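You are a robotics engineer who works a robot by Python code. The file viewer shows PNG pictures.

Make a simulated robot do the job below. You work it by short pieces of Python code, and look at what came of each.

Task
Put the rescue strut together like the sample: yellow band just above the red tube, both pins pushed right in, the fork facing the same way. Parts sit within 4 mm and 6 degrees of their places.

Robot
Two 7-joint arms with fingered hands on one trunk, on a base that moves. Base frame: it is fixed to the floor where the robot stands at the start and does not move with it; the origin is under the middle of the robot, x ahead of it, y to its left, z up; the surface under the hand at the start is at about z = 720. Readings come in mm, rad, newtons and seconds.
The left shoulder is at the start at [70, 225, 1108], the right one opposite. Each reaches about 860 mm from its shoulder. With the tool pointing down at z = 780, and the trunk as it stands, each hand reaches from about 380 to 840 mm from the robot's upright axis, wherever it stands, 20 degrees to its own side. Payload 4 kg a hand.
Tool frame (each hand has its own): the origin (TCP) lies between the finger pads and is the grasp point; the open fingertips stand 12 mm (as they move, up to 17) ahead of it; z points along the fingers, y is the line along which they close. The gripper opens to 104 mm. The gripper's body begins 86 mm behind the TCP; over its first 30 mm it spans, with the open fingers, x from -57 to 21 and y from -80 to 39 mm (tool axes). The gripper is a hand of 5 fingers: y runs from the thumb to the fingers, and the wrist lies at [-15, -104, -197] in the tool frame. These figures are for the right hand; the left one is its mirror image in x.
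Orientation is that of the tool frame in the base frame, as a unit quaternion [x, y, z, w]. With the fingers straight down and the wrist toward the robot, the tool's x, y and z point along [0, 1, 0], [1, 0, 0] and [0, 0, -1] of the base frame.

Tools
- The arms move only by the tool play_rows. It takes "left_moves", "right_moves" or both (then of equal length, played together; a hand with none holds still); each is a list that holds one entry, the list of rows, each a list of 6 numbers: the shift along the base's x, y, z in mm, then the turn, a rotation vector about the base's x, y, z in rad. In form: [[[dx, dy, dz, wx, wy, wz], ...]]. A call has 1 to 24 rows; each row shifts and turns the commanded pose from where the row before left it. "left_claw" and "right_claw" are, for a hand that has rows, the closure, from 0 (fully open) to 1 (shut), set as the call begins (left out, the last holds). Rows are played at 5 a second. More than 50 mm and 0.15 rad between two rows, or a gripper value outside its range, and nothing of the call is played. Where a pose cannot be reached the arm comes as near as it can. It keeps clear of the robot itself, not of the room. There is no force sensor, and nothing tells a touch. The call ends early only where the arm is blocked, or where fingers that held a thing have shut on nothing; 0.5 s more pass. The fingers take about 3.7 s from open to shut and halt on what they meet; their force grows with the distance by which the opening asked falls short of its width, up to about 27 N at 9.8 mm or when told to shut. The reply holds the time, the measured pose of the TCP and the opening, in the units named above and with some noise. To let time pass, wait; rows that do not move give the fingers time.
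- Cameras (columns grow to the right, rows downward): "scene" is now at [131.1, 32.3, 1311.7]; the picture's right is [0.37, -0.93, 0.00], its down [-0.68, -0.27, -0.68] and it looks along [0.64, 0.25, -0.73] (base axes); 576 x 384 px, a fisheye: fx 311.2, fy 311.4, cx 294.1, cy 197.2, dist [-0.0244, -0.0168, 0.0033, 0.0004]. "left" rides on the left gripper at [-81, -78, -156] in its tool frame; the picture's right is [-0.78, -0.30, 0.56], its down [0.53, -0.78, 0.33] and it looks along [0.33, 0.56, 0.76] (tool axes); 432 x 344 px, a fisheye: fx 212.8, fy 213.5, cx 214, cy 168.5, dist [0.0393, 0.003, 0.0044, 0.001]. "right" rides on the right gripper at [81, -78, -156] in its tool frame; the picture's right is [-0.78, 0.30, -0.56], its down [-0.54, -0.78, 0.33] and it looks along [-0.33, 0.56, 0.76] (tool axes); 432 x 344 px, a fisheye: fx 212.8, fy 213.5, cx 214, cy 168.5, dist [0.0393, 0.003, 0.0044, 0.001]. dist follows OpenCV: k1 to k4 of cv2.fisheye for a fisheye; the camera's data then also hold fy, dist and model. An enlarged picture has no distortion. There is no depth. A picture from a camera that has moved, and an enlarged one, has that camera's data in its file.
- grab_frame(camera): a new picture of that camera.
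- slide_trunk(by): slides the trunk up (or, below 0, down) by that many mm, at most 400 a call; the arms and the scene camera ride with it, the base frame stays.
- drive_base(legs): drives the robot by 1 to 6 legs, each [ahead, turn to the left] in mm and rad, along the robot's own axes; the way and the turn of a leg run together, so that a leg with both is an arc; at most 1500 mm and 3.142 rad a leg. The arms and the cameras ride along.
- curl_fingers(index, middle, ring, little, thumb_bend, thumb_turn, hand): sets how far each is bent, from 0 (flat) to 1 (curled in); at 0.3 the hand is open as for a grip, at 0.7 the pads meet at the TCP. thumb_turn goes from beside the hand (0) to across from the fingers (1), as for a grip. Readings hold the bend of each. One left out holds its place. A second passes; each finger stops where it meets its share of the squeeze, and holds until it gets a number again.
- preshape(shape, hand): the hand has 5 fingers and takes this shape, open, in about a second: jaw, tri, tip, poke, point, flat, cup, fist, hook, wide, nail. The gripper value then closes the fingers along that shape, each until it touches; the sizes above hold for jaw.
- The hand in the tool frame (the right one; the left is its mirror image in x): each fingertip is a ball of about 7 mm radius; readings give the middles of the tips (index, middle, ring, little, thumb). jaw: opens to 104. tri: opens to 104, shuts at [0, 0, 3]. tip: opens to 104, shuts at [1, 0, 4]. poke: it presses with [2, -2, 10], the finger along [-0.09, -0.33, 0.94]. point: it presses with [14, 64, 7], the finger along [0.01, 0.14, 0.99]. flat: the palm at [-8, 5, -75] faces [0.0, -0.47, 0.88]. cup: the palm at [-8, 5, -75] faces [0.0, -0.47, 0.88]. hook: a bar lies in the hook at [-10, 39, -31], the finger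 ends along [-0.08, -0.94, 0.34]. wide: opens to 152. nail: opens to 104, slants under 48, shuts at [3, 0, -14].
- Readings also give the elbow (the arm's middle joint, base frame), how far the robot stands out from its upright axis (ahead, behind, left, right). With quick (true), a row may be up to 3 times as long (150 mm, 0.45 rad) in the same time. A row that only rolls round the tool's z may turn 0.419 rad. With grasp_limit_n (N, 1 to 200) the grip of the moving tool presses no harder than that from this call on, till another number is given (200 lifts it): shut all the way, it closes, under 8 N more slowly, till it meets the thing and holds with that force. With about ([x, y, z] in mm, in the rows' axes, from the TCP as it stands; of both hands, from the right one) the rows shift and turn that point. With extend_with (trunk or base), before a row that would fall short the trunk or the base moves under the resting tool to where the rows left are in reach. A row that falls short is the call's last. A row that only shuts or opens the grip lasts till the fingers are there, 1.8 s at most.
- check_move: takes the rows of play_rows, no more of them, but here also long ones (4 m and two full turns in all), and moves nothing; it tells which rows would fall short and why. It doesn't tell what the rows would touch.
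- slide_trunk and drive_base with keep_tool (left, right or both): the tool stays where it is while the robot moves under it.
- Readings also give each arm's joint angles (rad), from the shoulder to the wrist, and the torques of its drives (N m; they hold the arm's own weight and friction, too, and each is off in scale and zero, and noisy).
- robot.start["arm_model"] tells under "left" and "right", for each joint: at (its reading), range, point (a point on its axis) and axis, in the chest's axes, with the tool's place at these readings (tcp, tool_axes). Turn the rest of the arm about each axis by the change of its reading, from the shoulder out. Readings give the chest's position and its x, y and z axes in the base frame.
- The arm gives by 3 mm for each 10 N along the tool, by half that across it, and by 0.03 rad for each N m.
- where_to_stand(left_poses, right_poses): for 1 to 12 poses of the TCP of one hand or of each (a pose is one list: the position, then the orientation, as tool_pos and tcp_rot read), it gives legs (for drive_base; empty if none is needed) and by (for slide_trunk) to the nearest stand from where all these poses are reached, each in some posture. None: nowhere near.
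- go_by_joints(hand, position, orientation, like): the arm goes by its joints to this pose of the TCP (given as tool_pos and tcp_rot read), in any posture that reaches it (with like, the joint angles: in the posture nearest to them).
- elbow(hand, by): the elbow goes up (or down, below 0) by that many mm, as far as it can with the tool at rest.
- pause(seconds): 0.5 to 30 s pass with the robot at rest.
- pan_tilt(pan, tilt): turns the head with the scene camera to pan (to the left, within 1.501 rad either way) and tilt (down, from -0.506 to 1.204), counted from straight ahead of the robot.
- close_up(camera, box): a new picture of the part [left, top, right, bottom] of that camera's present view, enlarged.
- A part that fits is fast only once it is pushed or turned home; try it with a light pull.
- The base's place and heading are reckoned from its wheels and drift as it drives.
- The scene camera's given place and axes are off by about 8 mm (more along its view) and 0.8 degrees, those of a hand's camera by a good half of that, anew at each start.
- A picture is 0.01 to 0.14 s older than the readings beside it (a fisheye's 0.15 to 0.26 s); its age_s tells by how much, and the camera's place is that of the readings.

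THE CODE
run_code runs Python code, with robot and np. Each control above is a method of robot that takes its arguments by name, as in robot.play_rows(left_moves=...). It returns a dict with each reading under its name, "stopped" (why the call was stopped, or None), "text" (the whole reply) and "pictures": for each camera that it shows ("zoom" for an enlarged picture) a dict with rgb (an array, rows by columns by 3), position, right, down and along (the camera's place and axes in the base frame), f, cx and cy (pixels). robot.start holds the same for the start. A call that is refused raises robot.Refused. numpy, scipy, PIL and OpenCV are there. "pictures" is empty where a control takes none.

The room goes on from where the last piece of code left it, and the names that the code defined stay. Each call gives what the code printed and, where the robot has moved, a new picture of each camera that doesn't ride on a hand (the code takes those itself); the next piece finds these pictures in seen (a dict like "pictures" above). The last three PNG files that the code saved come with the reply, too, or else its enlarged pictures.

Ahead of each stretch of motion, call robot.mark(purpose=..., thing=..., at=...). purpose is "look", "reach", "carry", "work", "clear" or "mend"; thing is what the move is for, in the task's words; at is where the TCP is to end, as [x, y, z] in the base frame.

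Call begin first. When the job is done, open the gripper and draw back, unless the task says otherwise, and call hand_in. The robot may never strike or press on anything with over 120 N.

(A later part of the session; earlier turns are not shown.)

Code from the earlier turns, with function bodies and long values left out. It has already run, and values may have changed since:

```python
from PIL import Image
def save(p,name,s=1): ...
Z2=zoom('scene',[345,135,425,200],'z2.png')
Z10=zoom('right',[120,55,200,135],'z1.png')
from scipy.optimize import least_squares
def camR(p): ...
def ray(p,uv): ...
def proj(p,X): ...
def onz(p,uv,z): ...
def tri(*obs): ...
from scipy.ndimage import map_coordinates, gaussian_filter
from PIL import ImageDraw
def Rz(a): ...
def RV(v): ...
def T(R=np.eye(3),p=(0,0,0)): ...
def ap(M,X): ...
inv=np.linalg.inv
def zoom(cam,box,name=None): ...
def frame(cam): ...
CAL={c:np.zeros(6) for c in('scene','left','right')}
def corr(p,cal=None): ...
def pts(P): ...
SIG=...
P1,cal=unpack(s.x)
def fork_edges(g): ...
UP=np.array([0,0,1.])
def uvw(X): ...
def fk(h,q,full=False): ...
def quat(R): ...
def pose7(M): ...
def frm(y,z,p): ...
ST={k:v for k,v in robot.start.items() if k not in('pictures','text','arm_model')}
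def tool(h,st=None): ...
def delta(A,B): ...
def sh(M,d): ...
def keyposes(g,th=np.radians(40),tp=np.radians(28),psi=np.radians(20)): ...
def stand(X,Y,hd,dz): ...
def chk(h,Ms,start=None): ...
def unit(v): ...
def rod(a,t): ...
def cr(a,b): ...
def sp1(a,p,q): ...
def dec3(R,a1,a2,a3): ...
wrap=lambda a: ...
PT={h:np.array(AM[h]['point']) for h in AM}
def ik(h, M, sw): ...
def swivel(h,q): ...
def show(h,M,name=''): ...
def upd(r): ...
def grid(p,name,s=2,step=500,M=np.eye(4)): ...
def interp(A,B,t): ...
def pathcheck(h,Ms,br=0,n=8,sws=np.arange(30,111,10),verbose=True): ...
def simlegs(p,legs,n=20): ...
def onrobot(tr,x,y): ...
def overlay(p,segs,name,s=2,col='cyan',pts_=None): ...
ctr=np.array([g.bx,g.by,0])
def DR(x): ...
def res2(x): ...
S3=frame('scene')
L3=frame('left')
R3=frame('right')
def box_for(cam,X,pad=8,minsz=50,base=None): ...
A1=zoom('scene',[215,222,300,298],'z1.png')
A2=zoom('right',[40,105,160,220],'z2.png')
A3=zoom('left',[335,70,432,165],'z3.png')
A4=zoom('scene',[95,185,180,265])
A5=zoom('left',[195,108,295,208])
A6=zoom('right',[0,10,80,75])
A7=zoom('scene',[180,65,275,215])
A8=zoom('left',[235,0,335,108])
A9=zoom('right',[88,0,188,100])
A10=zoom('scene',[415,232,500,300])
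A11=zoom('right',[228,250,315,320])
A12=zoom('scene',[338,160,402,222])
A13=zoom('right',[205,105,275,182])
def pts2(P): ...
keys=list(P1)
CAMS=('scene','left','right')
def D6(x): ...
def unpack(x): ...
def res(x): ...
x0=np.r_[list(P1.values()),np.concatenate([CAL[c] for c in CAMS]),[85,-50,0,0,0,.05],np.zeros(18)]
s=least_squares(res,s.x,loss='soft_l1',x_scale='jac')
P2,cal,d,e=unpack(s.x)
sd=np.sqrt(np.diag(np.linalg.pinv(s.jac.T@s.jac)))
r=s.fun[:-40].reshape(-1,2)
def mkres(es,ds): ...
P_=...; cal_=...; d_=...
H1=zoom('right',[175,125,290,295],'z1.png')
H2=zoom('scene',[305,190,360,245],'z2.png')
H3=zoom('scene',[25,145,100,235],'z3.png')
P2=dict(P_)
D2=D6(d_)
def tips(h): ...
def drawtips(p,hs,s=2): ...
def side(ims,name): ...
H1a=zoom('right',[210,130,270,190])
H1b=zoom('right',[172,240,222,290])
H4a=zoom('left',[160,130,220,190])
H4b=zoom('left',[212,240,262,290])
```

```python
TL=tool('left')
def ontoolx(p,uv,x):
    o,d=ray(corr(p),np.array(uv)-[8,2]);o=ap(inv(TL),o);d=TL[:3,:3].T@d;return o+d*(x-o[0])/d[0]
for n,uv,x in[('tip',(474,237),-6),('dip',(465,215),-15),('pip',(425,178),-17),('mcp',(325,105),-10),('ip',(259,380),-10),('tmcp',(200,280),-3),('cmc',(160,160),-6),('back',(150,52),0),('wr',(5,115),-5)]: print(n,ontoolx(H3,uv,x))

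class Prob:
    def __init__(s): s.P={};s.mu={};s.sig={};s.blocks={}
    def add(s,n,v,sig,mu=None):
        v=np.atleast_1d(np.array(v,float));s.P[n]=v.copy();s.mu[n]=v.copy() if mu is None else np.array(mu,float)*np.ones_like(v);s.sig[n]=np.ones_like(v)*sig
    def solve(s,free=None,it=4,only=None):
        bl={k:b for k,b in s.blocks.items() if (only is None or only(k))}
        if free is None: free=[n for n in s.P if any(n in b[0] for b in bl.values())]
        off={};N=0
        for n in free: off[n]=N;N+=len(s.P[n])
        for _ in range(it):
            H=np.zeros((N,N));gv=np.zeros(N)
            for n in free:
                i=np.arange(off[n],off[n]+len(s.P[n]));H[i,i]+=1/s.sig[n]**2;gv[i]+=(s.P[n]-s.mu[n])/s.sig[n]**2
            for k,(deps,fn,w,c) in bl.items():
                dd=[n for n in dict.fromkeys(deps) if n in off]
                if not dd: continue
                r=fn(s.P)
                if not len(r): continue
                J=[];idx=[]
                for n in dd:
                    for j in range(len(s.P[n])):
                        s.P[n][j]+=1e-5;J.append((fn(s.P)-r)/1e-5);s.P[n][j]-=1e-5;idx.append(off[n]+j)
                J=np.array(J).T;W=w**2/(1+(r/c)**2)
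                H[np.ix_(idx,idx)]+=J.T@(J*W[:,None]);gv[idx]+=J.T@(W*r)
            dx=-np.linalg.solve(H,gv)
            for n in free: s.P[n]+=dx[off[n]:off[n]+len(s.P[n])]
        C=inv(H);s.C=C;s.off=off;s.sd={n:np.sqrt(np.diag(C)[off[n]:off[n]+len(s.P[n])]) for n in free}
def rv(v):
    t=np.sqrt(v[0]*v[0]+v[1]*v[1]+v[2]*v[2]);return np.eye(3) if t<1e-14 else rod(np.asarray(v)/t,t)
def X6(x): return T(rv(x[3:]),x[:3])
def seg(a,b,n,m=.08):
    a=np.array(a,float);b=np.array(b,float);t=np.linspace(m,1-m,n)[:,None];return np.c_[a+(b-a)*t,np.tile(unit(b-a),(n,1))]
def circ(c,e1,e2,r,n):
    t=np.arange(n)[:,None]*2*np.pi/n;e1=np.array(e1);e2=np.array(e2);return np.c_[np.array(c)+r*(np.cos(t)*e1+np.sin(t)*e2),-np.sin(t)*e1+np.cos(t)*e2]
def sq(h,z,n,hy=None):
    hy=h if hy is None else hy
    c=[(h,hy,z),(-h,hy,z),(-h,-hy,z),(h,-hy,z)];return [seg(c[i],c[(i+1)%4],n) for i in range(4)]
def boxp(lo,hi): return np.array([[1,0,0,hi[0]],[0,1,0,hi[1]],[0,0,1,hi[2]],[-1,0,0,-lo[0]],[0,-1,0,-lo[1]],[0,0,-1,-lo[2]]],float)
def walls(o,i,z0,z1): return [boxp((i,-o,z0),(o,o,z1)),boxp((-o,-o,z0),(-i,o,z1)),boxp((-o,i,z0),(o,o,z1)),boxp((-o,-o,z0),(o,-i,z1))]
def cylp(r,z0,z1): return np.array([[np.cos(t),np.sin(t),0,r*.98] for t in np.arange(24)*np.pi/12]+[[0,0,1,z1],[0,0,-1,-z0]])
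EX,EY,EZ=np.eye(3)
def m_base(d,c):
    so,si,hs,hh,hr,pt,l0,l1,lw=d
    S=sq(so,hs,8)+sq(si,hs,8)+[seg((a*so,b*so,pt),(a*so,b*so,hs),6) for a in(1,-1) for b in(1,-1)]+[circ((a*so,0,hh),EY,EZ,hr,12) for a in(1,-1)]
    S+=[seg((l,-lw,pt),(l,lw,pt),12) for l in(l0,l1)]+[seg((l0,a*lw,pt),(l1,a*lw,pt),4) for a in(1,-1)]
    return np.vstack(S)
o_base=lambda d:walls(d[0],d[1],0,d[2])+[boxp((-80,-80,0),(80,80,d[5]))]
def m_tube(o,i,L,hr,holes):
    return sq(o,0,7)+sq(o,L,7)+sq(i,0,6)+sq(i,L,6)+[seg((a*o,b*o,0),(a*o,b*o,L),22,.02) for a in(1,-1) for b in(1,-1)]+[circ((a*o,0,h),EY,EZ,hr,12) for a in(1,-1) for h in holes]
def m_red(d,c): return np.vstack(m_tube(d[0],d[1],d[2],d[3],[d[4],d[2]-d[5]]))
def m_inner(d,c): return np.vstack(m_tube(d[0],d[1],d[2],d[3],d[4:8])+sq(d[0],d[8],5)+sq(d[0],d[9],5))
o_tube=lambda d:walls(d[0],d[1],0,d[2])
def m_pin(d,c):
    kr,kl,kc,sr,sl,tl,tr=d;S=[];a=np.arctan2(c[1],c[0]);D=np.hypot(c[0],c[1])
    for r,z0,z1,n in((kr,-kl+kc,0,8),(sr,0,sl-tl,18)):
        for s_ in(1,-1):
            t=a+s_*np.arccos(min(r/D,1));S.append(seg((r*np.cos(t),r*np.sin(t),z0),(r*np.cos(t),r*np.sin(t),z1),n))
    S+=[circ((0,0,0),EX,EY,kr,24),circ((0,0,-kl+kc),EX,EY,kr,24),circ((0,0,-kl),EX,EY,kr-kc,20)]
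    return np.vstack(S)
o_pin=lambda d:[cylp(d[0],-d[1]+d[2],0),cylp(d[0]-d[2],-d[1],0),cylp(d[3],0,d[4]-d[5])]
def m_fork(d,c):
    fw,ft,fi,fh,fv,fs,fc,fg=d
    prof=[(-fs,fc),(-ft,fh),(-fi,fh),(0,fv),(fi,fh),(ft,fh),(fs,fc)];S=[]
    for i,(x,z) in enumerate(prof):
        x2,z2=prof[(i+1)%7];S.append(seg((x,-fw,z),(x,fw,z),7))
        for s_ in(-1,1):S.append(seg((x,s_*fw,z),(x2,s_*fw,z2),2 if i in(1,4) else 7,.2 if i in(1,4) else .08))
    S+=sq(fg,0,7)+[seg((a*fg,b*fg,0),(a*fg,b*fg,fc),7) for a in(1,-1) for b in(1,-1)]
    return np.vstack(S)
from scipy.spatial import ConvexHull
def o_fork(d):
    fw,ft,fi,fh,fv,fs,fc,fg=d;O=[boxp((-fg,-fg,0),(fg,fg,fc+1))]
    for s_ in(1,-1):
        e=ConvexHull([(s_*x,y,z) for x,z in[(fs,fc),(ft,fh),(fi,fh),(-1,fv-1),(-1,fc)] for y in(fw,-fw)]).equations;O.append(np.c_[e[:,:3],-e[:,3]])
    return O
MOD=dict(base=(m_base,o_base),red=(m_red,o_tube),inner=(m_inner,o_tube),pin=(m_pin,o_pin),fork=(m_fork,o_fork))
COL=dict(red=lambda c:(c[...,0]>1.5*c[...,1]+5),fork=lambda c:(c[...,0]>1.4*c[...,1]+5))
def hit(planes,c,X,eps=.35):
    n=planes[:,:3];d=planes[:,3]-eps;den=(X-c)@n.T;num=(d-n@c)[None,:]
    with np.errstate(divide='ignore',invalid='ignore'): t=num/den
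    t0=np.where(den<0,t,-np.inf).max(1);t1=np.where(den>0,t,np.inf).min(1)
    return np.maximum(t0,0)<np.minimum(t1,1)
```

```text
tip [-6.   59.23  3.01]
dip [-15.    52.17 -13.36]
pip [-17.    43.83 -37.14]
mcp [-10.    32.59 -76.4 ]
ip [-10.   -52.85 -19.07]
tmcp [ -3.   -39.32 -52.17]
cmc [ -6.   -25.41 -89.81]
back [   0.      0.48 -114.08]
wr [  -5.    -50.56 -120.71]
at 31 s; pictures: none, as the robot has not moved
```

```python
def hand_caps(h,tp_=None):
    m=np.array([1 if h=='right' else -1,1,1.]);t=np.array(ST[h+'_fingertips'] if tp_ is None else tp_,float)*m
    roots=[(8,33,-76),(-11,34,-77),(-29,33,-77),(-46,31,-82),(3,-25,-90)];Ls=[84,86,83,70,98];C=[]
    for i,(a,b,L) in enumerate(zip(np.array(roots,float),t,Ls)):
        ch=np.linalg.norm(b-a);sag=np.sqrt(max(3*ch*(L-ch)/8,4));n=unit(np.cross(b-a,EX))*(1 if i<4 else -1)
        p1=a+(b-a)*.45+n*sag;p2=a+(b-a)*.78+n*sag*.7
        C+=[(a,p1,9.5 if i<4 else 16.5),(p1,p2,9.5 if i<4 else 10.5),(p2,p2,10 if i<4 else 12),(p2,b,7.5 if i<4 else 8.5)]
        if i<4: C.append((a,np.array([a[0]*.8-3,-25,-108]),14))
    C+=[((-15,-50,-125),(-15,-70,-150),40),((-15,-104,-197),(-15,-104,-197),50),((85,-85,-165),(85,-85,-165),24),((20,-85,-165),(85,-85,-165),10)]
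    return [(np.array(a,float)*m,np.array(b,float)*m,r) for a,b,r in C]
def spheres(C):
    S=[]
    for a,b,r in C:
        n=int(np.linalg.norm(b-a)/(r*.5))+2
        S+=[np.r_[x,r] for x in np.linspace(a,b,n)]
    return np.array(S)
def hand_sph(h,M=None,tp_=None,cam=True):
    C=hand_caps(h,tp_);S=spheres(C if cam else C[:-2]);S[:,:3]=ap(tool(h) if M is None else M,S[:,:3]);return S
def hit_sph(S,c,X,pad=1.5):
    d=X-c;L=np.linalg.norm(d,axis=1);d=d/L[:,None];o=S[:,:3]-c;t=np.clip(d@o.T,0,(L-3)[:,None])
    return (((o**2).sum(1)[None,:]-2*t*(d@o.T)+t*t)<((S[:,3]+pad)**2)[None,:]).any(1)
PB=Prob();OBJ={};VIEWS=[];STATE=[0];TOOLS={};SPH={}
for c in CAMS: PB.add('cal_'+c,CAL[c],SIG[c],0)
g=type('o',(),P2)
PB.add('d_base',[g.so,g.si,g.hs,g.hh,6.5,g.pt,g.l0,g.l1,g.lw],3);PB.add('d_red',[g.RW/2,22.4,g.RL,6.5,30,30],[3,3,6,3,3,3])
PB.add('d_inner',[g.IW/2,19,g.IL,6,g.ih1,g.ih2,g.ih3,g.ih4,g.yb-5,g.yb+5],[3,3,6,3,3,3,5,5,5,5]);PB.add('d_pin',[13,30,2.5,5.3,80,10,2.5],3);PB.add('d_fork',[g.fw,g.ft,g.fi,g.fh,g.fv,g.fs,g.fc,g.fg],3)
NS=np.array([.5,.5,.5,.0015,.0015,.0015])
def newstate():
    STATE[0]+=1;k=STATE[0]
    for c in CAMS: PB.add('n_%s_%d'%(c,k),np.zeros(6),NS)
    for h in('left','right'): TOOLS[h,k]=tool(h);SPH[h,k]=(hand_sph(h,cam=False),hand_sph(h))
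    return k
def toolP(P,h,k): return TOOLS[h,k]@X6(P['n_%s_%d'%(h,k)])
def camP(P,v):
    c=v['cam'];k=v['k']
    if 'M' not in v: v['M']=T(camR(v),v['position']);v['Mt']=None if c=='scene' else inv(TOOLS[c,k])@v['M']
    if c=='scene': return v['M']@X6(P['n_scene_%d'%k])@X6(P['cal_scene'])
    return toolP(P,c,k)@v['Mt']@X6(P['cal_'+c])
def cv(v):
    M=camP(PB.P,v);q={k:v[k] for k in('f','cx','cy','fy','dist','model','cam') if k in v};q['position']=M[:3,3];q['right'],q['down'],q['along']=M[:3,:3].T;return q
vdeps=lambda v:['cal_'+v['cam'],'n_%s_%d'%(v['cam'],v['k'])]
def addobj(n,typ,M,sig=(10,10,10,.1,.1,.1),parent=None):
    PB.add('o_'+n,np.zeros(6),sig);OBJ[n]=dict(typ=typ,M=M.copy(),parent=parent)
def odeps(n,k):
    p=OBJ[n]['parent']
    return ['o_'+n]+(['zt'] if p=='table' else ['n_%s_%d'%(p,k)] if p in('left','right') else odeps(p,k) if p else [])
def poseP(P,n,k=None):
    o=OBJ[n];p=o['parent'];x=P['o_'+n];k=k or STATE[0]
    M=T(rv(x[3:])@o['M'][:3,:3],o['M'][:3,3]+x[:3])
    if p=='table': M[2,3]+=P['zt'][0]
    elif p in('left','right'): M=toolP(P,p,k)@M
    elif p: M=poseP(P,p,k)@M
    return M
pose=lambda n,k=None:poseP(PB.P,n,k)
def pj(v,Xc): return Xc[:,:2]/Xc[:,2:]*v['f']+[v['cx'],v['cy']]
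def addview(v,objs,occ=()):
    v['k']=v.get('k',STATE[0]);v['objs']=list(objs);v['occ']=list(occ);v['id']=len(VIEWS);VIEWS.append(v);return v
def visible(v,n,hands=True):
    P=PB.P;o=OBJ[n];C=camP(P,v);M=poseP(P,n,v['k']);A=inv(C)@M;S=MOD[o['typ']][0](P['d_'+o['typ']],inv(A)[:3,3]);Xw=ap(M,S[:,:3]);Xc=ap(A,S[:,:3]);ok=Xc[:,2]>5
    for m in dict.fromkeys([n]+v['objs']+v['occ']):
        Mi=inv(poseP(P,m,v['k']));t=OBJ[m]['typ']
        for pl in MOD[t][1](P['d_'+t]): ok&=~hit(pl,ap(Mi,C[:3,3]),ap(Mi,Xw))
    if hands:
        for h in('left','right'): ok&=~hit_sph(SPH[h,v['k']][int(h!=v['cam'])],C[:3,3],Xw)
    uv=pj(v,Xc);tg=pj(v,ap(A,S[:,:3]+S[:,3:]*.1))-uv;tg/=np.linalg.norm(tg,axis=1)[:,None]+1e-12
    H,W=v['rgb'].shape[:2];ok&=(uv[:,0]>4)&(uv[:,0]<W-5)&(uv[:,1]>4)&(uv[:,1]<H-5)
    return np.where(ok)[0],uv[ok],np.c_[-tg[:,1],tg[:,0]][ok]
def measure(v,w=6,thr=1.6):
    if 'sm' not in v: v['sm']=gaussian_filter(v['rgb'].astype(np.float32),(.9,.9,0))
    v['meas']={}
    for n in v['objs']:
        idx,uv,nr=visible(v,n);typ=OBJ[n]['typ']
        if not len(idx): PB.blocks.pop((v['id'],n),None);continue
        ts=np.arange(-w-2,w+2.01,.5);tg=np.c_[nr[:,1],-nr[:,0]]
        Q=uv[:,None,None,:]+ts[None,:,None,None]*nr[:,None,None,:]+np.array([-1.5,0,1.5])[None,None,:,None]*tg[:,None,None,:]
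        I=np.stack([map_coordinates(v['sm'][...,c],[Q[...,1],Q[...,0]],order=1,mode='nearest').mean(2) for c in range(3)],-1)
        G=np.zeros(I.shape[:2]);G[:,1:-1]=np.linalg.norm(I[:,2:]-I[:,:-2],axis=2)
        pk=np.zeros_like(G,bool);pk[:,4:-4]=(G[:,4:-4]>=G[:,3:-5])&(G[:,4:-4]>G[:,5:-3])&(G[:,4:-4]>thr)
        if typ in COL:
            cm=COL[typ](I);pk[:,4:-4]&=cm[:,:-8]|cm[:,8:]
        sc=np.where(pk,np.sqrt(G)*np.exp(-.5*(ts/(w*.7))**2),0);j=sc.argmax(1);i=np.arange(len(j));ok=sc[i,j]>0;j=np.clip(j,1,len(ts)-2)
        den=G[i,j-1]-2*G[i,j]+G[i,j+1];t=ts[j]+.25*(G[i,j-1]-G[i,j+1])/np.where(den==0,-1,den)
        m=(uv+t[:,None]*nr)[ok];v['meas'][n]=m
        def fn(P,v=v,n=n,typ=typ,idx=idx[ok],m=m,nr=nr[ok],cache={}):
            A=inv(camP(P,v))@poseP(P,n,v['k']);key=P['d_'+typ].tobytes()
            if cache.get('k')!=key: cache['k']=key;cache['S']=MOD[typ][0](P['d_'+typ],cache.setdefault('c',inv(A)[:3,3]))[idx,:3]
            return ((pj(v,ap(A,cache['S']))-m)*nr).sum(1)
        PB.blocks[v['id'],n]=(vdeps(v)+odeps(n,v['k'])+['d_'+typ],fn,.6,max(.8,w/4))
def addpt(v,name,getX,deps,uv,w=1,c=3):
    def fn(P): return pj(v,ap(inv(camP(P,v)),np.atleast_2d(getX(P))))[0]-uv
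    PB.blocks[v['id'],'pt',name]=(vdeps(v)+deps,fn,w,c)
def objpt(v,n,X,uv,w=.7,name=None):
    f=X if callable(X) else (lambda d:X);typ=OBJ[n]['typ']
    addpt(v,name or (n,tuple(uv)),lambda P:ap(poseP(P,n,v['k']),f(P['d_'+typ])),odeps(n,v['k'])+['d_'+typ],np.array(uv,float),w)
def draw(v,s=1.5,extra=(),meas=False):
    im=Image.fromarray(v['rgb'].astype(np.uint8));im=im.resize((int(im.width*s),int(im.height*s)),Image.LANCZOS);d=ImageDraw.Draw(im)
    for n in list(v['objs'])+list(extra):
        for x,y in (visible(v,n)[1]+.5)*s-.5: d.ellipse([x-1,y-1,x+1,y+1],fill='cyan')
    return im
def sync():
    for c in CAMS: CAL[c]=PB.P['cal_'+c].copy()
def fit(vs,ws=(8,4,2.5),free=None,rep=True):
    for w in ws:
        for v in vs: measure(v,w)
        PB.solve(free,it=2)
    sync()
    if rep:
        for v in vs: print(v['id'],v['cam'],[(n,len(r),round(float(np.median(np.abs(r))),2)) for n in v['objs'] if (v['id'],n) in PB.blocks for r in [PB.blocks[v['id'],n][1](PB.P)] if len(r)])
k=newstate();PB.add('zt',720.5,5,720)
TS=(10,10,.2,.002,.002,.1)
def onT(x,y,a): M=D2@T(Rz(a),[x,y,g.zt]);return T(Rz(np.arctan2(M[1,0],M[0,0])),[M[0,3],M[1,3],0])
LY=np.array([EY,EZ,EX]).T
addobj('base','base',onT(g.bx,g.by,g.ba),TS,'table')
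addobj('red0','red',onT(g.rx,g.ry,g.ra)@T(LY,[-g.RL/2,0,g.RW/2]),TS,'table')
addobj('inner0','inner',onT(g.ix,g.iy,g.ia)@T(LY,[-g.IL/2,0,g.IW/2]),TS,'table')
addobj('fork0','fork',onT(g.fx,g.fy,g.fa),TS,'table')
for n in('p1','p2'): addobj(n,'pin',onT(P2[n+'x'],P2[n+'y'],0)@T(RV([np.pi,0,0]),[0,0,g.ph-30]),(10,10,5,.02,.02,1e-4),'table')
SM=onT(g.sx,g.sy,g.sa)
addobj('sred','red',SM@T(p=[0,0,g.pt]),(10,10,.5,.002,.002,.1),'table')
addobj('sinner','inner',T(p=[0,0,90]),(.2,.2,3,.001,.001,.001),'sred');addobj('sfork','fork',T(Rz(np.pi/2),[0,0,g.IL-g.fc]),(.2,.2,2,.001,.001,.001),'sinner')
addobj('sbase','base',T(p=[0,0,-g.pt]),1e-3,'sred')
for n,z,x in(('spin1',30,30.5),('spin2',170,25)): addobj(n,'pin',T(RV([0,-np.pi/2,0]),[x,0,z]),(5,.3,1,.002,.002,.002),'sred')
for v,o in[(A1,['base']),(A2,['base']),(A3,['base']),(A4,['inner0']),(A5,['inner0']),(A6,['inner0']),(A10,['p1','p2']),(A11,['p1','p2']),(A12,['red0','fork0']),(A13,['red0'])]: addview(v,o)
for v in(A7,A8,A9): addview(v,['sred','sinner','sfork','spin1','spin2'],['sbase'])
for h in('left','right'):
    for i in range(5): PB.add('tip_%s_%d'%(h,i),ST[h+'_fingertips'][i],.6)
for v,h,L in[(H1a,'right',[(0,162,320),(1,280,408),(2,422,475)]),(H1b,'right',[(4,282,385)]),(H4a,'left',[(0,520,287),(1,395,380),(2,243,450)]),(H4b,'left',[(4,400,392)]),(H2,'right',[(4,435,607)]),(H3,'left',[(4,257*1.5,436*1.5),(0,474*1.5,237*1.5),(1,433*1.5,239*1.5),(2,390*1.5,231*1.5)])]:
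    addview(v,[])
    for i,x,y in L:
        n='tip_%s_%d'%(h,i);addpt(v,n,lambda P,h=h,n=n:ap(toolP(P,h,1),P[n]),[n,'n_%s_1'%h],np.array([x,y])/1.5,w=.25 if i<4 else .15,c=10)
import time;t0=time.time()
V1=[v for v in VIEWS if v['objs']]
fit(V1,(6,4,2.5,2));print(time.time()-t0)
def report(names):
    for n in names: print(n,PB.P[n] if n[:2] in('d_','zt') else (PB.P[n][:3],np.degrees(PB.P[n][3:])),'sd',PB.sd.get(n))
report(['zt']+['cal_'+c for c in CAMS]+['n_%s_1'%c for c in CAMS]+['d_'+t for t in MOD]+['o_spin1','o_spin2','o_sinner','o_sfork'])
side([draw(A1,1.2),draw(A2,1.6)],'z1.png');side([draw(A7,1.3),draw(A10,1.3)],'z2.png');side([draw(A12,1.2),draw(A13,1.6)],'z3.png')
```

```text
0 scene [('base', 126, 0.2)]
1 right [('base', 126, 0.13)]
2 left [('base', 122, 0.14)]
3 scene [('inner0', 200, 0.23)]
4 left [('inner0', 199, 0.24)]
5 right [('inner0', 134, 0.14)]
6 scene [('p1', 87, 0.23), ('p2', 83, 0.27)]
7 right [('p2', 28, 0.22)]
8 scene [('red0', 73, 0.26), ('fork0', 34, 0.2)]
9 right [('red0', 74, 0.32)]
10 scene [('sred', 70, 0.17), ('sinner', 76, 0.14), ('sfork', 102, 0.24), ('spin1', 69, 0.2), ('spin2', 72, 0.12)]
11 left [('sred', 72, 0.29), ('sinner', 68, 0.24), ('spin1', 66, 0.29), ('spin2', 69, 0.24)]
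12 right [('sred', 69, 0.17), ('sinner', 36, 0.3), ('spin1', 71, 0.21), ('spin2', 73, 0.16)]
2.059628486633301
zt [721.03] sd [1.61]
cal_scene (array([-4.18,  3.1 ,  2.83]), array([ 0.06, -0.28, -0.79])) sd [1.49 1.28 1.2  0.   0.   0.  ]
cal_left (array([-3.94, -0.16,  4.47]), array([-0.34,  0.26,  0.34])) sd [0.64 0.75 0.99 0.   0.   0.  ]
cal_right (array([-1.89, -2.08, -3.44]), array([ 0.08, -0.  , -0.12])) sd [0.61 0.66 0.99 0.   0.   0.  ]
n_scene_1 (array([-0.04,  0.03,  0.01]), array([ 0.  , -0.01, -0.02])) sd [0.5 0.5 0.5 0.  0.  0. ]
n_left_1 (array([0.01, 0.08, 0.16]), array([ 0.04, -0.  ,  0.01])) sd [0.48 0.48 0.48 0.   0.   0.  ]
n_right_1 (array([-0.11, -0.11, -0.18]), array([-0.01, -0.01, -0.01])) sd [0.48 0.48 0.48 0.   0.   0.  ]
d_base [30.65 25.69 71.32 42.26  6.38 11.71 45.99 70.21 65.33] sd [0.11 0.12 0.64 0.7  0.2  0.74 0.37 0.37 0.26]
d_red [ 24.91  22.26 200.92   6.59  30.1   29.86] sd [0.1  0.17 0.69 0.36 0.87 0.74]
d_inner [ 21.56  19.48 221.1    6.2   30.16  80.31 140.59 175.79 111.35 123.33] sd [0.09 0.61 0.66 0.09 0.4  0.44 0.5  0.58 0.42 0.44]
d_pin [14.09 27.1   3.1   5.77 80.   10.    2.5 ] sd [0.07 0.27 0.1  0.14 3.   3.   3.  ]
d_fork [24.11 35.66 28.75 69.45 40.7  28.06 29.55 17.94] sd [0.38 0.34 0.38 0.69 0.78 0.42 0.59 0.21]
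o_spin1 (array([ 2.85,  0.02, -0.5 ]), array([-0., -0.,  0.])) sd [0.68 0.21 0.57 0.   0.   0.  ]
o_spin2 (array([2.78, 0.  , 0.16]), array([-0.,  0.,  0.])) sd [0.49 0.16 0.62 0.   0.   0.  ]
o_sinner (array([ 0.02,  0.  , -0.71]), array([ 0.01,  0.  , -0.  ])) sd [0.19 0.15 0.58 0.   0.   0.  ]
o_sfork (array([ 0.01, -0.05,  0.21]), array([ 0.01, -0.  , -0.  ])) sd [0.2  0.17 0.83 0.   0.   0.  ]
at 31 s; pictures: z1.png, z2.png, z3.png
```

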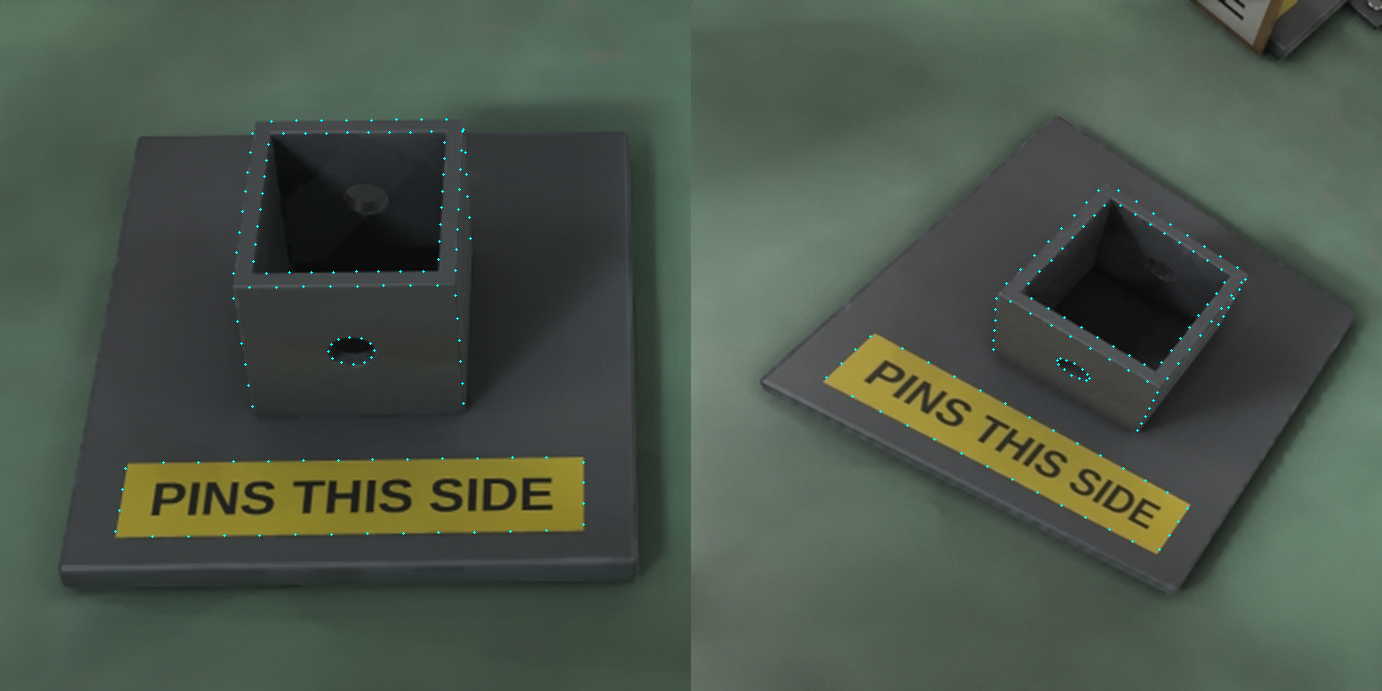

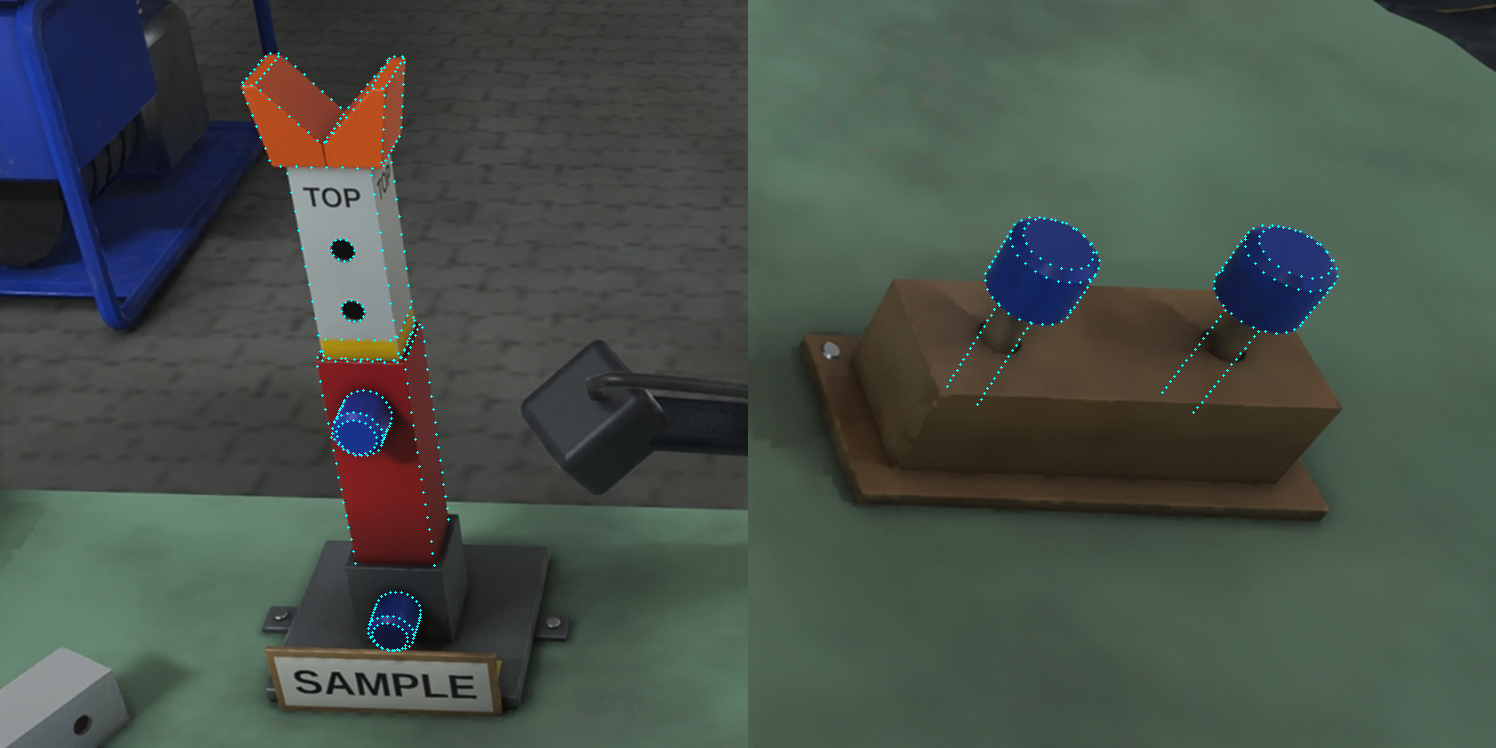

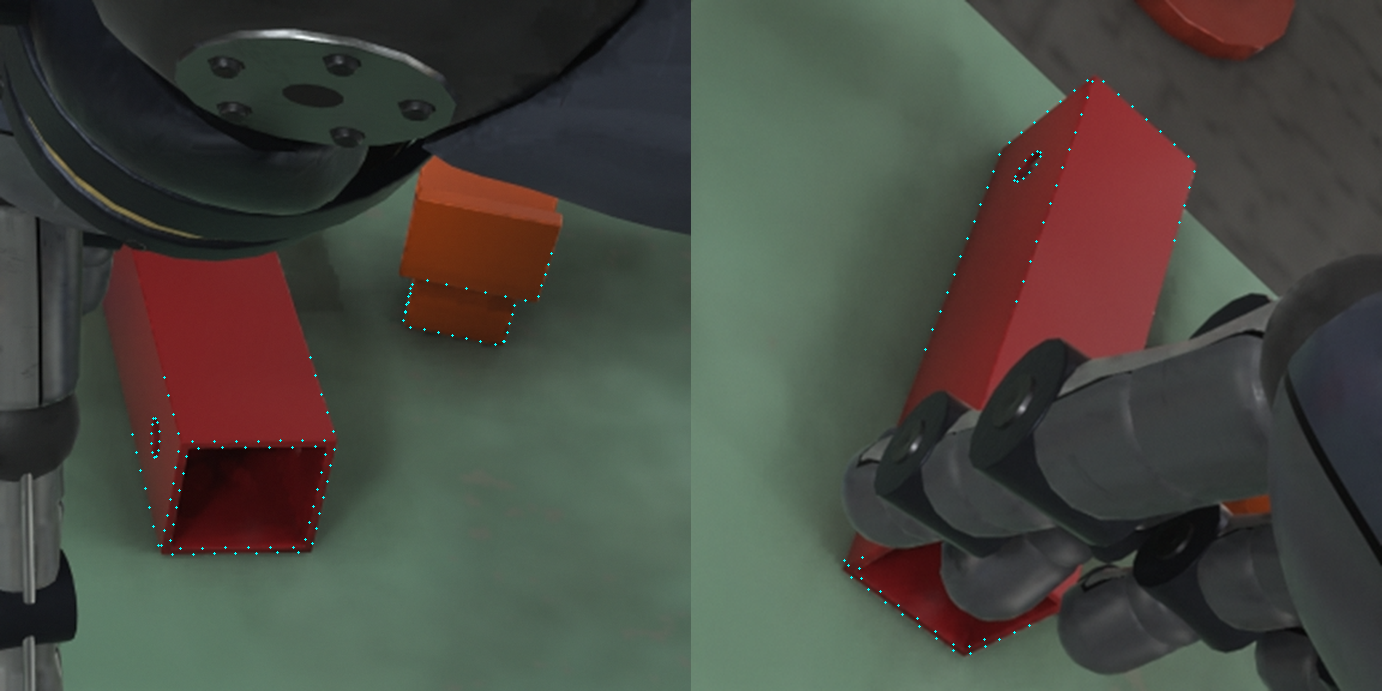

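```python
W=pose('base')@T(Rz(np.pi));W=T(Rz(np.arctan2(W[1,0],W[0,0])),W[:3,3]);Wi=inv(W);F=W[:3,0].copy();Lf=W[:3,1].copy()
def chest(): return T(camR(dict(zip(('right','down','along'),ST['chest axes']))),ST['chest position'])
for n in('red0','inner0','fork0','p1','p2','sred'): print(n,(Wi@pose(n))[:3,3],(Wi@pose(n))[:3,2],(Wi@pose(n))[:3,0])
print('chest',(Wi@chest())[:3,3],(Wi@chest())[:3,0])
print('bench',ap(Wi,tri((corr(S3),(62/2,569/2)),(corr(L3),(388/2,619/2)))[0]),ap(Wi,tri((corr(S3),(255/2,263/2)),(corr(L3),(316/2,189/2)))[0]))
th=np.radians(40)
def redgrasp(th,s_=122,dz=0):
    M=pose('red0');a=-M[:3,2];b=np.cross(UP,a)
    return frm(b,a*np.sin(th)-UP*np.cos(th),ap(M,[0,0,s_])+UP*dz)
G=redgrasp(th,dz=-3)
tp50=np.array([[6,32,9],[-11,32,10],[-28,32,6],[-43,32,-11],[0,-32,7]])
print('tips on tube',ap(inv(pose('red0'))@G,tp50))
PRE=sh(G,UP*75-F*35)
for dz in(0,-60,-100,-140):
    Ci=inv(sh(chest(),UP*dz));print(dz)
    for M in(PRE,G): print('  ',pathcheck('right',[Ci@M,Ci@M],n=1,verbose=False)[0])
dz=-100;C=sh(chest(),UP*dz);q1=ik('right',inv(C)@PRE,np.radians(60))[0][0];q0=np.array(ST['right_joint angles'])
a=(Wi@C@fk('right',q0))[:3,3];b=(Wi@PRE)[:3,3]
for t in np.linspace(0,1,11):
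    M=Wi@C@fk('right',q0+(q1-q0)*t);S=hand_sph('right',M);p=M[:3,3]
    print(round(t,1),p,'dev',round(np.linalg.norm(np.cross(p-a,unit(b-a)))),'low',round((S[:,2]-S[:,3]).min()),'to sample',round((np.linalg.norm(S[:,:2]-(Wi@pose('sred'))[:2,3],axis=1)-S[:,3]).min()-40))
```

```text
red0 [ 358.68 -265.68   24.7 ] [-1. -0. -0.] [ 0. -1. -0.]
inner0 [199.94 288.38  21.2 ] [-0.86  0.51 -0.  ] [-0.51 -0.86 -0.  ]
fork0 [ 285.54 -371.84    0.  ] [-0. -0.  1.] [-0.94  0.34 -0.  ]
p1 [ -78.11 -520.33   82.88] [ 0. -0. -1.] [-0.94  0.35 -0.  ]
p2 [ -74.66 -438.53   84.59] [ 0.  0. -1.] [-0.94  0.35 -0.  ]
sred [279.55 103.72  11.73] [ 0. -0.  1.] [-1.    0.06  0.  ]
chest [-587.12  -72.14  386.47] [1.   0.02 0.  ]
bench [-191.86  545.61  108.26] [418.68 479.18 145.99]
tips on tube [[-32.   -13.76 120.81]
 [-32.    -3.6  107.15]
 [-32.    10.39  96.69]
 [-32.01  33.06  96.13]
 [ 32.    -8.35 117.5 ]]
0
   (array([ 1.18,  0.4 , -0.97,  0.66,  1.72, -0.9 , -1.92]), np.float64(0.6206962018865441), np.int64(60))
   (None, -1, 0)
-60
   (array([ 1.25,  0.45, -0.97,  0.76,  1.67, -0.96, -1.78]), np.float64(0.7260553717518832), np.int64(60))
   (None, -1, 0)
-100
   (array([ 1.31,  0.47, -0.98,  0.79,  1.66, -1.01, -1.72]), np.float64(0.7577300301227274), np.int64(60))
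   (None, -1, 0)
-140
   (array([ 1.37,  0.47, -0.98,  0.8 ,  1.66, -1.06, -1.67]), np.float64(0.7636008478045042), np.int64(60))
   (None, -1, 0)
0.0 [ -79.39 -136.36  156.89] dev 0 low 145 to sample 331
0.1 [-115.72  -69.8   153.85] dev 47 low 120 to sample 323
0.2 [-139.37  -10.3   204.03] dev 93 low 150 to sample 321
0.3 [-122.07   23.26  293.32] dev 170 low 219 to sample 296
0.4 [-53.27  14.47 386.88] dev 264 low 288 to sample 246
0.5 [ 53.18 -40.02 444.33] dev 330 low 291 to sample 171
0.6 [ 165.13 -125.21  438.48] dev 337 low 280 to sample 154
0.7 [ 247.34 -212.31  368.66] dev 279 low 237 to sample 201
0.8 [ 277.84 -271.62  261.41] dev 177 low 181 to sample 251
0.9 [ 256.48 -287.44  158.34] dev 72 low 129 to sample 274
1.0 [ 201.68 -266.35   96.85] dev 0 low 84 to sample 269
at 31 s; pictures: none, as the robot has not moved
```

```python
def innergrasp(th,phi=0,s_=180,dz=0):
    M=pose('inner0');a=-M[:3,2];b=np.cross(UP,a)
    G=frm(-b,a*np.sin(th)-UP*np.cos(th),ap(M,[0,0,s_])+UP*dz);G[:3,:3]=RV(a*phi)@G[:3,:3];return G
def pinins(hh,off,tp,psi):
    M=frm(Lf,F*np.cos(tp)-UP*np.sin(tp),W[:3,3]+UP*hh-F*off);M[:3,:3]=RV(-F*psi)@M[:3,:3];return M
def bench_clear(S):
    p=ap(Wi,S[:,:3]);d=np.c_[-200-p[:,0],(538-.085*(p[:,0]+195))-p[:,1],p[:,2]-130]
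    return (np.linalg.norm(np.maximum(d,0),axis=1)+np.minimum(d.max(1),0)-S[:,3]).min()
rad=np.radians
for thd in(0,10,15,20,30):
    print(thd,[(ph,round(bench_clear(hand_sph('left',innergrasp(rad(thd),rad(ph)))))) for ph in(0,5,10)])
def keys2(tp=rad(28),psi=rad(20),thi=rad(10)):
    K={};th=rad(40)
    K['red']=redgrasp(th);K['red_in']=frm(F,Lf*np.cos(th)-UP*np.sin(th),W[:3,3]+UP*134)
    K['inner']=innergrasp(thi,rad(4));K['inner_in']=frm(F,-Lf*np.cos(thi)-UP*np.sin(thi),W[:3,3]+UP*282);K['inner_pre']=sh(K['inner_in'],UP*130)
    for n in('p1','p2'): K[n]=frm(F,Lf*np.sin(tp)-UP*np.cos(tp),pose(n)[:3,3]+UP*18)
    K['pre_lo']=pinins(42,140,tp,psi);K['pre_hi']=pinins(182,135,tp,psi)
    K['fork']=frm(-pose('fork0')[:3,0],-UP,pose('fork0')[:3,3]+UP*62);K['fork_in']=frm(Lf,-UP,W[:3,3]+UP*400)
    return K
K=keys2()
for cand in[(-490,-70,.02,-60),(-490,-70,.02,0),(-490,-70,.02,-110),(-475,-72,-.02,-60),(-505,-70,.02,-100)]:
    Ci=inv(W@T(Rz(cand[2]),[cand[0],cand[1],386.5+cand[3]]));print(cand)
    for n,M in K.items():
        h='left' if 'inner' in n else 'right';s_=1 if h=='left' else -1
        q,m,sw=pathcheck(h,[Ci@M,Ci@M],n=1,verbose=False)[0];w=ap(Ci@M,[15*s_,-104.4,-197.3]);print('   ',n,q,round(m,2),sw,w,round(np.linalg.norm(w-PT[h][1])))
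MIR=np.diag([1,-1,1,1.]);MX=np.diag([-1,1,1,1.])
Ci=inv(W@T(Rz(.02),[-490,-70,386.5-60]))
r=chk('left',[chest()@MIR@Ci@M@MX for M in(K['p2'],sh(K['p2'],UP*100),K['pre_lo'],sh(K['pre_lo'],F*90),K['pre_lo'],K['pre_hi'])]);print(r['text'])
```

```text
0 [(0, 36), (5, 48), (10, 60)]
10 [(0, 16), (5, 27), (10, 38)]
15 [(0, 5), (5, 15), (10, 26)]
20 [(0, -7), (5, 2), (10, 12)]
30 [(0, -32), (5, -25), (10, -15)]
(-490, -70, 0.02, -60)
    red [ 0.97  0.61 -0.87  1.14  1.53 -0.86 -1.65] 1.01 60 [ 605.66 -313.29 -141.03] 561
    red_in [ 0.9   0.55 -1.09  2.12  0.54 -1.05  1.74] 0.39 60 [383.71 -98.48 -77.17] 347
    inner [ 1.42  0.94 -1.68  0.86  2.2  -1.6  -2.34] 0.41 100 [ 575.97  527.08 -101.67] 598
    inner_in [ 0.68  0.92 -0.59  2.21  1.22 -0.58  1.51] 0.3 60 [390.86 259.14 -25.01] 324
    inner_pre [ 1.15  0.93 -0.67  2.15  1.38 -0.76  1.7 ] 0.36 60 [390.86 259.14 104.99] 339
    p1 [-0.49  1.    0.78  1.88  1.61 -1.27  0.08] 0.63 60 [ 296.3  -562.24  -58.46] 410
    p2 [-0.44  0.98  0.66  2.12  1.46 -1.21  0.34] 0.4 60 [ 301.39 -480.53  -56.75] 349
    pre_lo [ 0.89  0.19 -1.74  2.31 -0.11 -1.69 -0.21] 0.21 60 [ 182.96    4.45 -149.31] 296
    pre_hi [ 1.4   0.05 -1.52  2.44  0.49 -1.88  0.01] 0.07 80 [187.96   4.35  -9.31] 258
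    fork [ 1.24  0.45 -0.97  0.81  0.66 -1.15  0.68] 0.77 60 [ 666.5  -293.91  -67.2 ] 604
    fork_in [ 1.82  0.18 -1.04  1.25  1.88 -1.58 -0.32] 0.43 70 [504.21 -44.49 270.8 ] 543
(-490, -70, 0.02, 0)
    red [ 0.9   0.55 -0.88  1.01  1.59 -0.78 -1.8 ] 0.95 60 [ 605.66 -313.29 -201.03] 579
    red_in [ 0.79  0.56 -1.16  2.06  0.41 -0.91  1.75] 0.46 60 [ 383.71  -98.48 -137.17] 365
    inner [ 1.18  0.87 -1.36  0.74  2.   -1.61 -2.4 ] 0.4 90 [ 575.97  527.08 -161.67] 611
    inner_in [ 0.51  0.9  -0.59  2.17  1.22 -0.48  1.35] 0.34 60 [390.86 259.14 -85.01] 334
    inner_pre [ 0.92  0.93 -0.62  2.2   1.29 -0.68  1.64] 0.31 60 [390.86 259.14  44.99] 326
    p1 [-0.46  0.91  0.67  1.83  1.54 -1.2  -0.02] 0.69 60 [ 296.3  -562.24 -118.46] 423
    p2 [-0.44  0.89  0.54  2.06  1.37 -1.13  0.23] 0.45 60 [ 301.39 -480.53 -116.75] 364
    pre_lo [ 0.83  0.22 -1.85  2.18 -0.24 -1.56 -0.13] 0.33 60 [ 182.96    4.45 -209.31] 331
    pre_hi [ 0.99  0.1  -1.54  2.41  0.09 -1.87 -0.29] 0.1 60 [187.96   4.35 -69.31] 267
    fork [ 1.17  0.4  -0.97  0.71  0.62 -1.02  0.68] 0.68 60 [ 666.5  -293.91 -127.2 ] 614
    fork_in [ 1.61  0.18 -0.92  1.4   1.69 -1.61 -0.27] 0.4 60 [504.21 -44.49 210.8 ] 515
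(-490, -70, 0.02, -110)
    red [ 1.04  0.64 -0.87  1.2   1.52 -0.93 -1.55] 1.04 60 [ 605.66 -313.29  -91.03] 551
    red_in [ 1.    0.53 -1.04  2.15  0.65 -1.15  1.75] 0.36 60 [383.71 -98.48 -27.17] 340
    inner [ 1.69  0.95 -2.02  0.92  2.39 -1.59 -2.34] 0.42 110 [575.97 527.08 -51.67] 592
    inner_in [ 0.85  0.93 -0.6   2.21  1.26 -0.66  1.61] 0.3 60 [390.86 259.14  24.99] 324
    inner_pre [ 1.34  0.92 -0.72  2.08  1.46 -0.81  1.73] 0.43 60 [390.86 259.14 154.99] 358
    p1 [-0.51  1.09  0.89  1.9   1.67 -1.32  0.16] 0.62 60 [ 296.3  -562.24   -8.46] 406
    p2 [-0.43  1.07  0.75  2.13  1.54 -1.27  0.42] 0.38 60 [ 301.39 -480.53   -6.75] 345
    pre_lo [ 0.95  0.13 -1.63  2.38  0.01 -1.81 -0.26] 0.13 60 [182.96   4.45 -99.31] 275
    pre_hi [ 1.64  0.05 -1.43  2.43  0.75 -1.83  0.11] 0.08 90 [187.96   4.35  40.69] 261
    fork [ 1.32  0.46 -0.98  0.84  0.69 -1.23  0.66] 0.77 60 [ 666.5  -293.91  -17.2 ] 601
    fork_in [ 2.01  0.16 -1.18  1.08  2.07 -1.57 -0.39] 0.44 80 [504.21 -44.49 320.8 ] 569
(-475, -72, -0.02, -60)
    red [ 0.97  0.58 -0.9   1.18  1.51 -0.85 -1.61] 0.98 60 [ 602.67 -287.12 -141.03] 555
    red_in [ 0.92  0.51 -1.14  2.14  0.52 -1.06  1.76] 0.38 60 [372.3  -81.35 -77.17] 344
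    inner [ 1.41  1.08 -1.66  1.    2.19 -1.56 -2.31] 0.44 100 [ 539.39  551.39 -101.67] 581
    inner_in [ 0.54  0.98 -0.45  2.29  1.2  -0.59  1.54] 0.22 60 [365.15 276.27 -25.01] 301
    inner_pre [ 1.08  1.01 -0.58  2.23  1.37 -0.77  1.75] 0.28 60 [365.15 276.27 104.99] 318
    p1 [-0.46  1.01  0.74  1.91  1.6  -1.27  0.09] 0.6 60 [ 303.51 -548.24  -58.46] 403
    p2 [-0.41  0.99  0.61  2.14  1.45 -1.21  0.35] 0.37 60 [ 305.33 -466.39  -56.75] 342
    pre_lo [ 0.9   0.13 -1.79  2.3  -0.12 -1.72 -0.19] 0.21 60 [ 167.6    13.46 -149.31] 298
    pre_hi [ 1.4  -0.02 -1.53  2.43  0.49 -1.9   0.02] 0.08 80 [172.6   13.56  -9.31] 260
    fork [ 1.23  0.42 -0.98  0.86  0.64 -1.17  0.7 ] 0.83 60 [ 662.69 -265.32  -67.2 ] 598
    fork_in [ 1.82  0.14 -1.03  1.27  1.87 -1.57 -0.3 ] 0.43 70 [490.55 -22.59 270.8 ] 540
(-505, -70, 0.02, -100)
    red [ 1.06  0.59 -0.9   1.1   1.55 -0.91 -1.62] 1.0 60 [ 620.66 -313.59 -101.03] 567
    red_in [ 0.99  0.53 -1.04  2.1   0.65 -1.1   1.71] 0.42 60 [398.7  -98.78 -37.17] 354
    inner [ 1.62  0.89 -1.97  0.8   2.39 -1.61 -2.38] 0.39 110 [590.97 526.78 -61.67] 605
    inner_in [ 0.85  0.91 -0.63  2.16  1.28 -0.63  1.55] 0.36 60 [405.86 258.84  14.99] 338
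    inner_pre [ 1.31  0.9  -0.73  2.05  1.46 -0.79  1.68] 0.47 60 [405.86 258.84 144.99] 368
    p1 [-0.43  1.09  0.79  1.86  1.65 -1.3   0.15] 0.65 60 [ 311.3  -562.54  -18.46] 415
    p2 [-0.35  1.08  0.65  2.09  1.51 -1.25  0.41] 0.42 60 [ 316.39 -480.83  -16.75] 356
    pre_lo [ 0.94  0.17 -1.62  2.35 -0.   -1.74 -0.28] 0.16 60 [ 197.96    4.15 -109.31] 285
    pre_hi [ 1.46  0.07 -1.38  2.41  0.62 -1.87 -0.05] 0.1 80 [202.96   4.05  30.69] 267
    fork [ 1.35  0.4  -1.    0.69  0.7  -1.16  0.61] 0.65 60 [ 681.5  -294.21  -27.2 ] 616
    fork_in [ 1.99  0.15 -1.2   1.04  2.06 -1.56 -0.44] 0.44 80 [519.21 -44.79 310.8 ] 575
left hand would fall short: row 3, 4, 5, 6 (row 3: joint 4 at its end (1 is at the shoulder); short by 345.0 mm and 1.693 rad; another posture of the arm reaches the last pose; with extend_with the robot looks for a place from which the rows are in reach)
left fingertips at the last pose, as now bent (base frame): [[1048.0, 241.0, 937.0], [1037.0, 243.0, 950.0], [1030.0, 247.0, 966.0], [1037.0, 255.0, 988.0], [1092.0, 143.0, 983.0]]
at 31 s; pictures: scene
```

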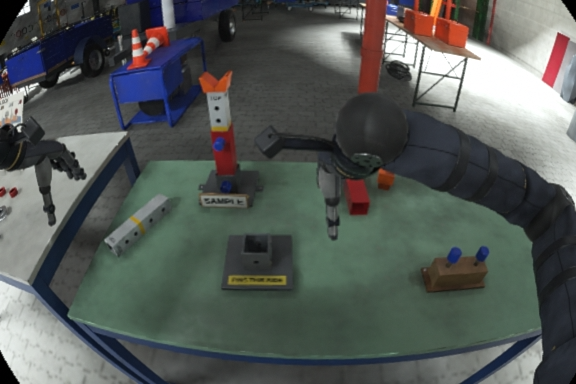

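```python
cand=(-502,-70,.02,-50);Ci=inv(W@T(Rz(cand[2]),[cand[0],cand[1],386.5+cand[3]]))
for tpd in(28,36,45):
    for ps in(0,20,40,60):
        o=[]
        for hh,off in((42,140),(182,135)):
            M=pinins(hh,off,rad(tpd),rad(ps));q,m,sw=pathcheck('right',[Ci@M,Ci@M],n=1,verbose=False)[0];o+=[q,round(m,2),int(sw)]
        print(tpd,ps,*o,ap(Ci@M,[-15,-104.4,-197.3]))
for tpd,ps in((28,20),(36,20),(36,40)):
  for hh in(42,182):
    A=pinins(hh,140,rad(tpd),rad(ps));mid=sh(interp(sh(K['p2'],UP*90),A,.5),F*90)
    r=chk('left',[chest()@MIR@Ci@M@MX for M in(sh(K['p2'],UP*90),mid,sh(A,F*60),sh(A,F*30),A,sh(A,-F*15),sh(A,-F*30),sh(A,-F*45),sh(A,-F*60))]);print(tpd,ps,hh,r['text'].split('\n')[0])
```

```text
28 0 [ 0.82  0.38 -1.77  2.32 -0.4  -1.34  0.06] 0.19 60 [ 0.99  0.23 -1.43  2.53  0.03 -1.66 -0.13] -0.01 60 [199.11 -38.39 -48.63]
28 20 [ 0.88  0.21 -1.73  2.27 -0.12 -1.63 -0.22] 0.24 60 [ 1.22  0.08 -1.46  2.42  0.36 -1.89 -0.17] 0.09 70 [199.96   4.11 -19.31]
28 40 [ 1.48 -0.14 -2.05  2.15  0.52 -1.7   0.18] 0.26 100 [ 1.87 -0.09 -1.74  2.26  0.96 -1.66  0.13] 0.25 110 [200.96  54.07  -6.29]
28 60 [ 1.47 -0.27 -2.03  1.98  0.77 -1.81 -0.06] 0.13 100 [ 1.85 -0.22 -1.73  2.09  1.15 -1.8  -0.12] 0.18 110 [201.99 105.47 -11.15]
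36 0 [ 0.83  0.39 -1.68  2.34 -0.2  -1.33  0.05] 0.17 60 [ 1.03  0.23 -1.33  2.51  0.25 -1.67 -0.08] 0.0 60 [215.47 -38.72 -26.39]
36 20 [ 0.9   0.2  -1.65  2.26  0.06 -1.66 -0.18] 0.25 60 [ 1.42  0.1  -1.47  2.37  0.64 -1.8   0.05] 0.14 80 [216.47  11.38   1.59]
36 40 [ 1.37 -0.08 -1.91  2.11  0.58 -1.74  0.09] 0.27 90 [ 1.89 -0.08 -1.7   2.19  1.1  -1.61  0.15] 0.32 110 [217.6   68.03  10.74]
36 60 [ 1.48 -0.28 -1.98  1.91  0.9  -1.79 -0.02] 0.12 100 [ 1.86 -0.23 -1.71  2.    1.26 -1.8  -0.09] 0.17 110 [218.73 124.39  -0.03]
45 0 [ 0.84  0.4  -1.57  2.34  0.04 -1.31  0.04] 0.17 60 [ 1.07  0.24 -1.23  2.47  0.48 -1.65 -0.02] 0.05 60 [237.36 -39.15  -4.38]
45 20 [ 0.93  0.18 -1.56  2.24  0.26 -1.67 -0.13] 0.28 60 [ 1.45  0.11 -1.41  2.3   0.82 -1.75  0.1 ] 0.21 80 [238.51  18.47  22.27]
45 40 [ 1.4  -0.07 -1.85  2.05  0.75 -1.7   0.12] 0.31 90 [ 1.91 -0.06 -1.67  2.11  1.25 -1.56  0.15] 0.34 110 [239.78  81.74  27.6 ]
45 60 [ 1.37 -0.24 -1.86  1.82  0.91 -1.89 -0.08] 0.12 90 [ 1.87 -0.24 -1.7   1.9   1.38 -1.79 -0.06] 0.16 110 [241.   143.02  10.97]
28 20 42 left hand would fall short: row 7, 8, 9 (row 7: the arm would meet the robot's body; short by 16.0 mm and 0.0 rad; the last pose is in reach with the trunk moved by 100.0 mm; with extend_with the robot looks for a place from which the rows are in reach)
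28 20 182 left hand would fall short: row 7, 8, 9 (row 7: the arm would meet the robot's body; short by 16.0 mm and 0.0 rad; the last pose is in reach with the trunk moved by 250.0 mm; with extend_with the robot looks for a place from which the rows are in reach)
36 20 42 left hand would fall short: row 8, 9 (row 8: the arm would meet the robot's body; short by 15.0 mm and 0.0 rad; the last pose is in reach with the trunk moved by 100.0 mm; with extend_with the robot looks for a place from which the rows are in reach)
36 20 182 left hand would fall short: row 8, 9 (row 8: the arm would meet the robot's body; short by 16.0 mm and 0.0 rad; the last pose is in reach with the trunk moved by -150.0 mm; with extend_with the robot looks for a place from which the rows are in reach)
36 40 42 left hand would fall short: row 8, 9 (row 8: the arm would meet the robot's body; short by 13.0 mm and 0.0 rad; the last pose is in reach with the trunk moved by 100.0 mm; with extend_with the robot looks for a place from which the rows are in reach)
36 40 182 left hand would fall short: row 8, 9 (row 8: the arm would meet the robot's body; short by 13.0 mm and 0.0 rad; the last pose is in reach with the trunk moved by -150.0 mm; with extend_with the robot looks for a place from which the rows are in reach)
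at 31 s; pictures: scene
```

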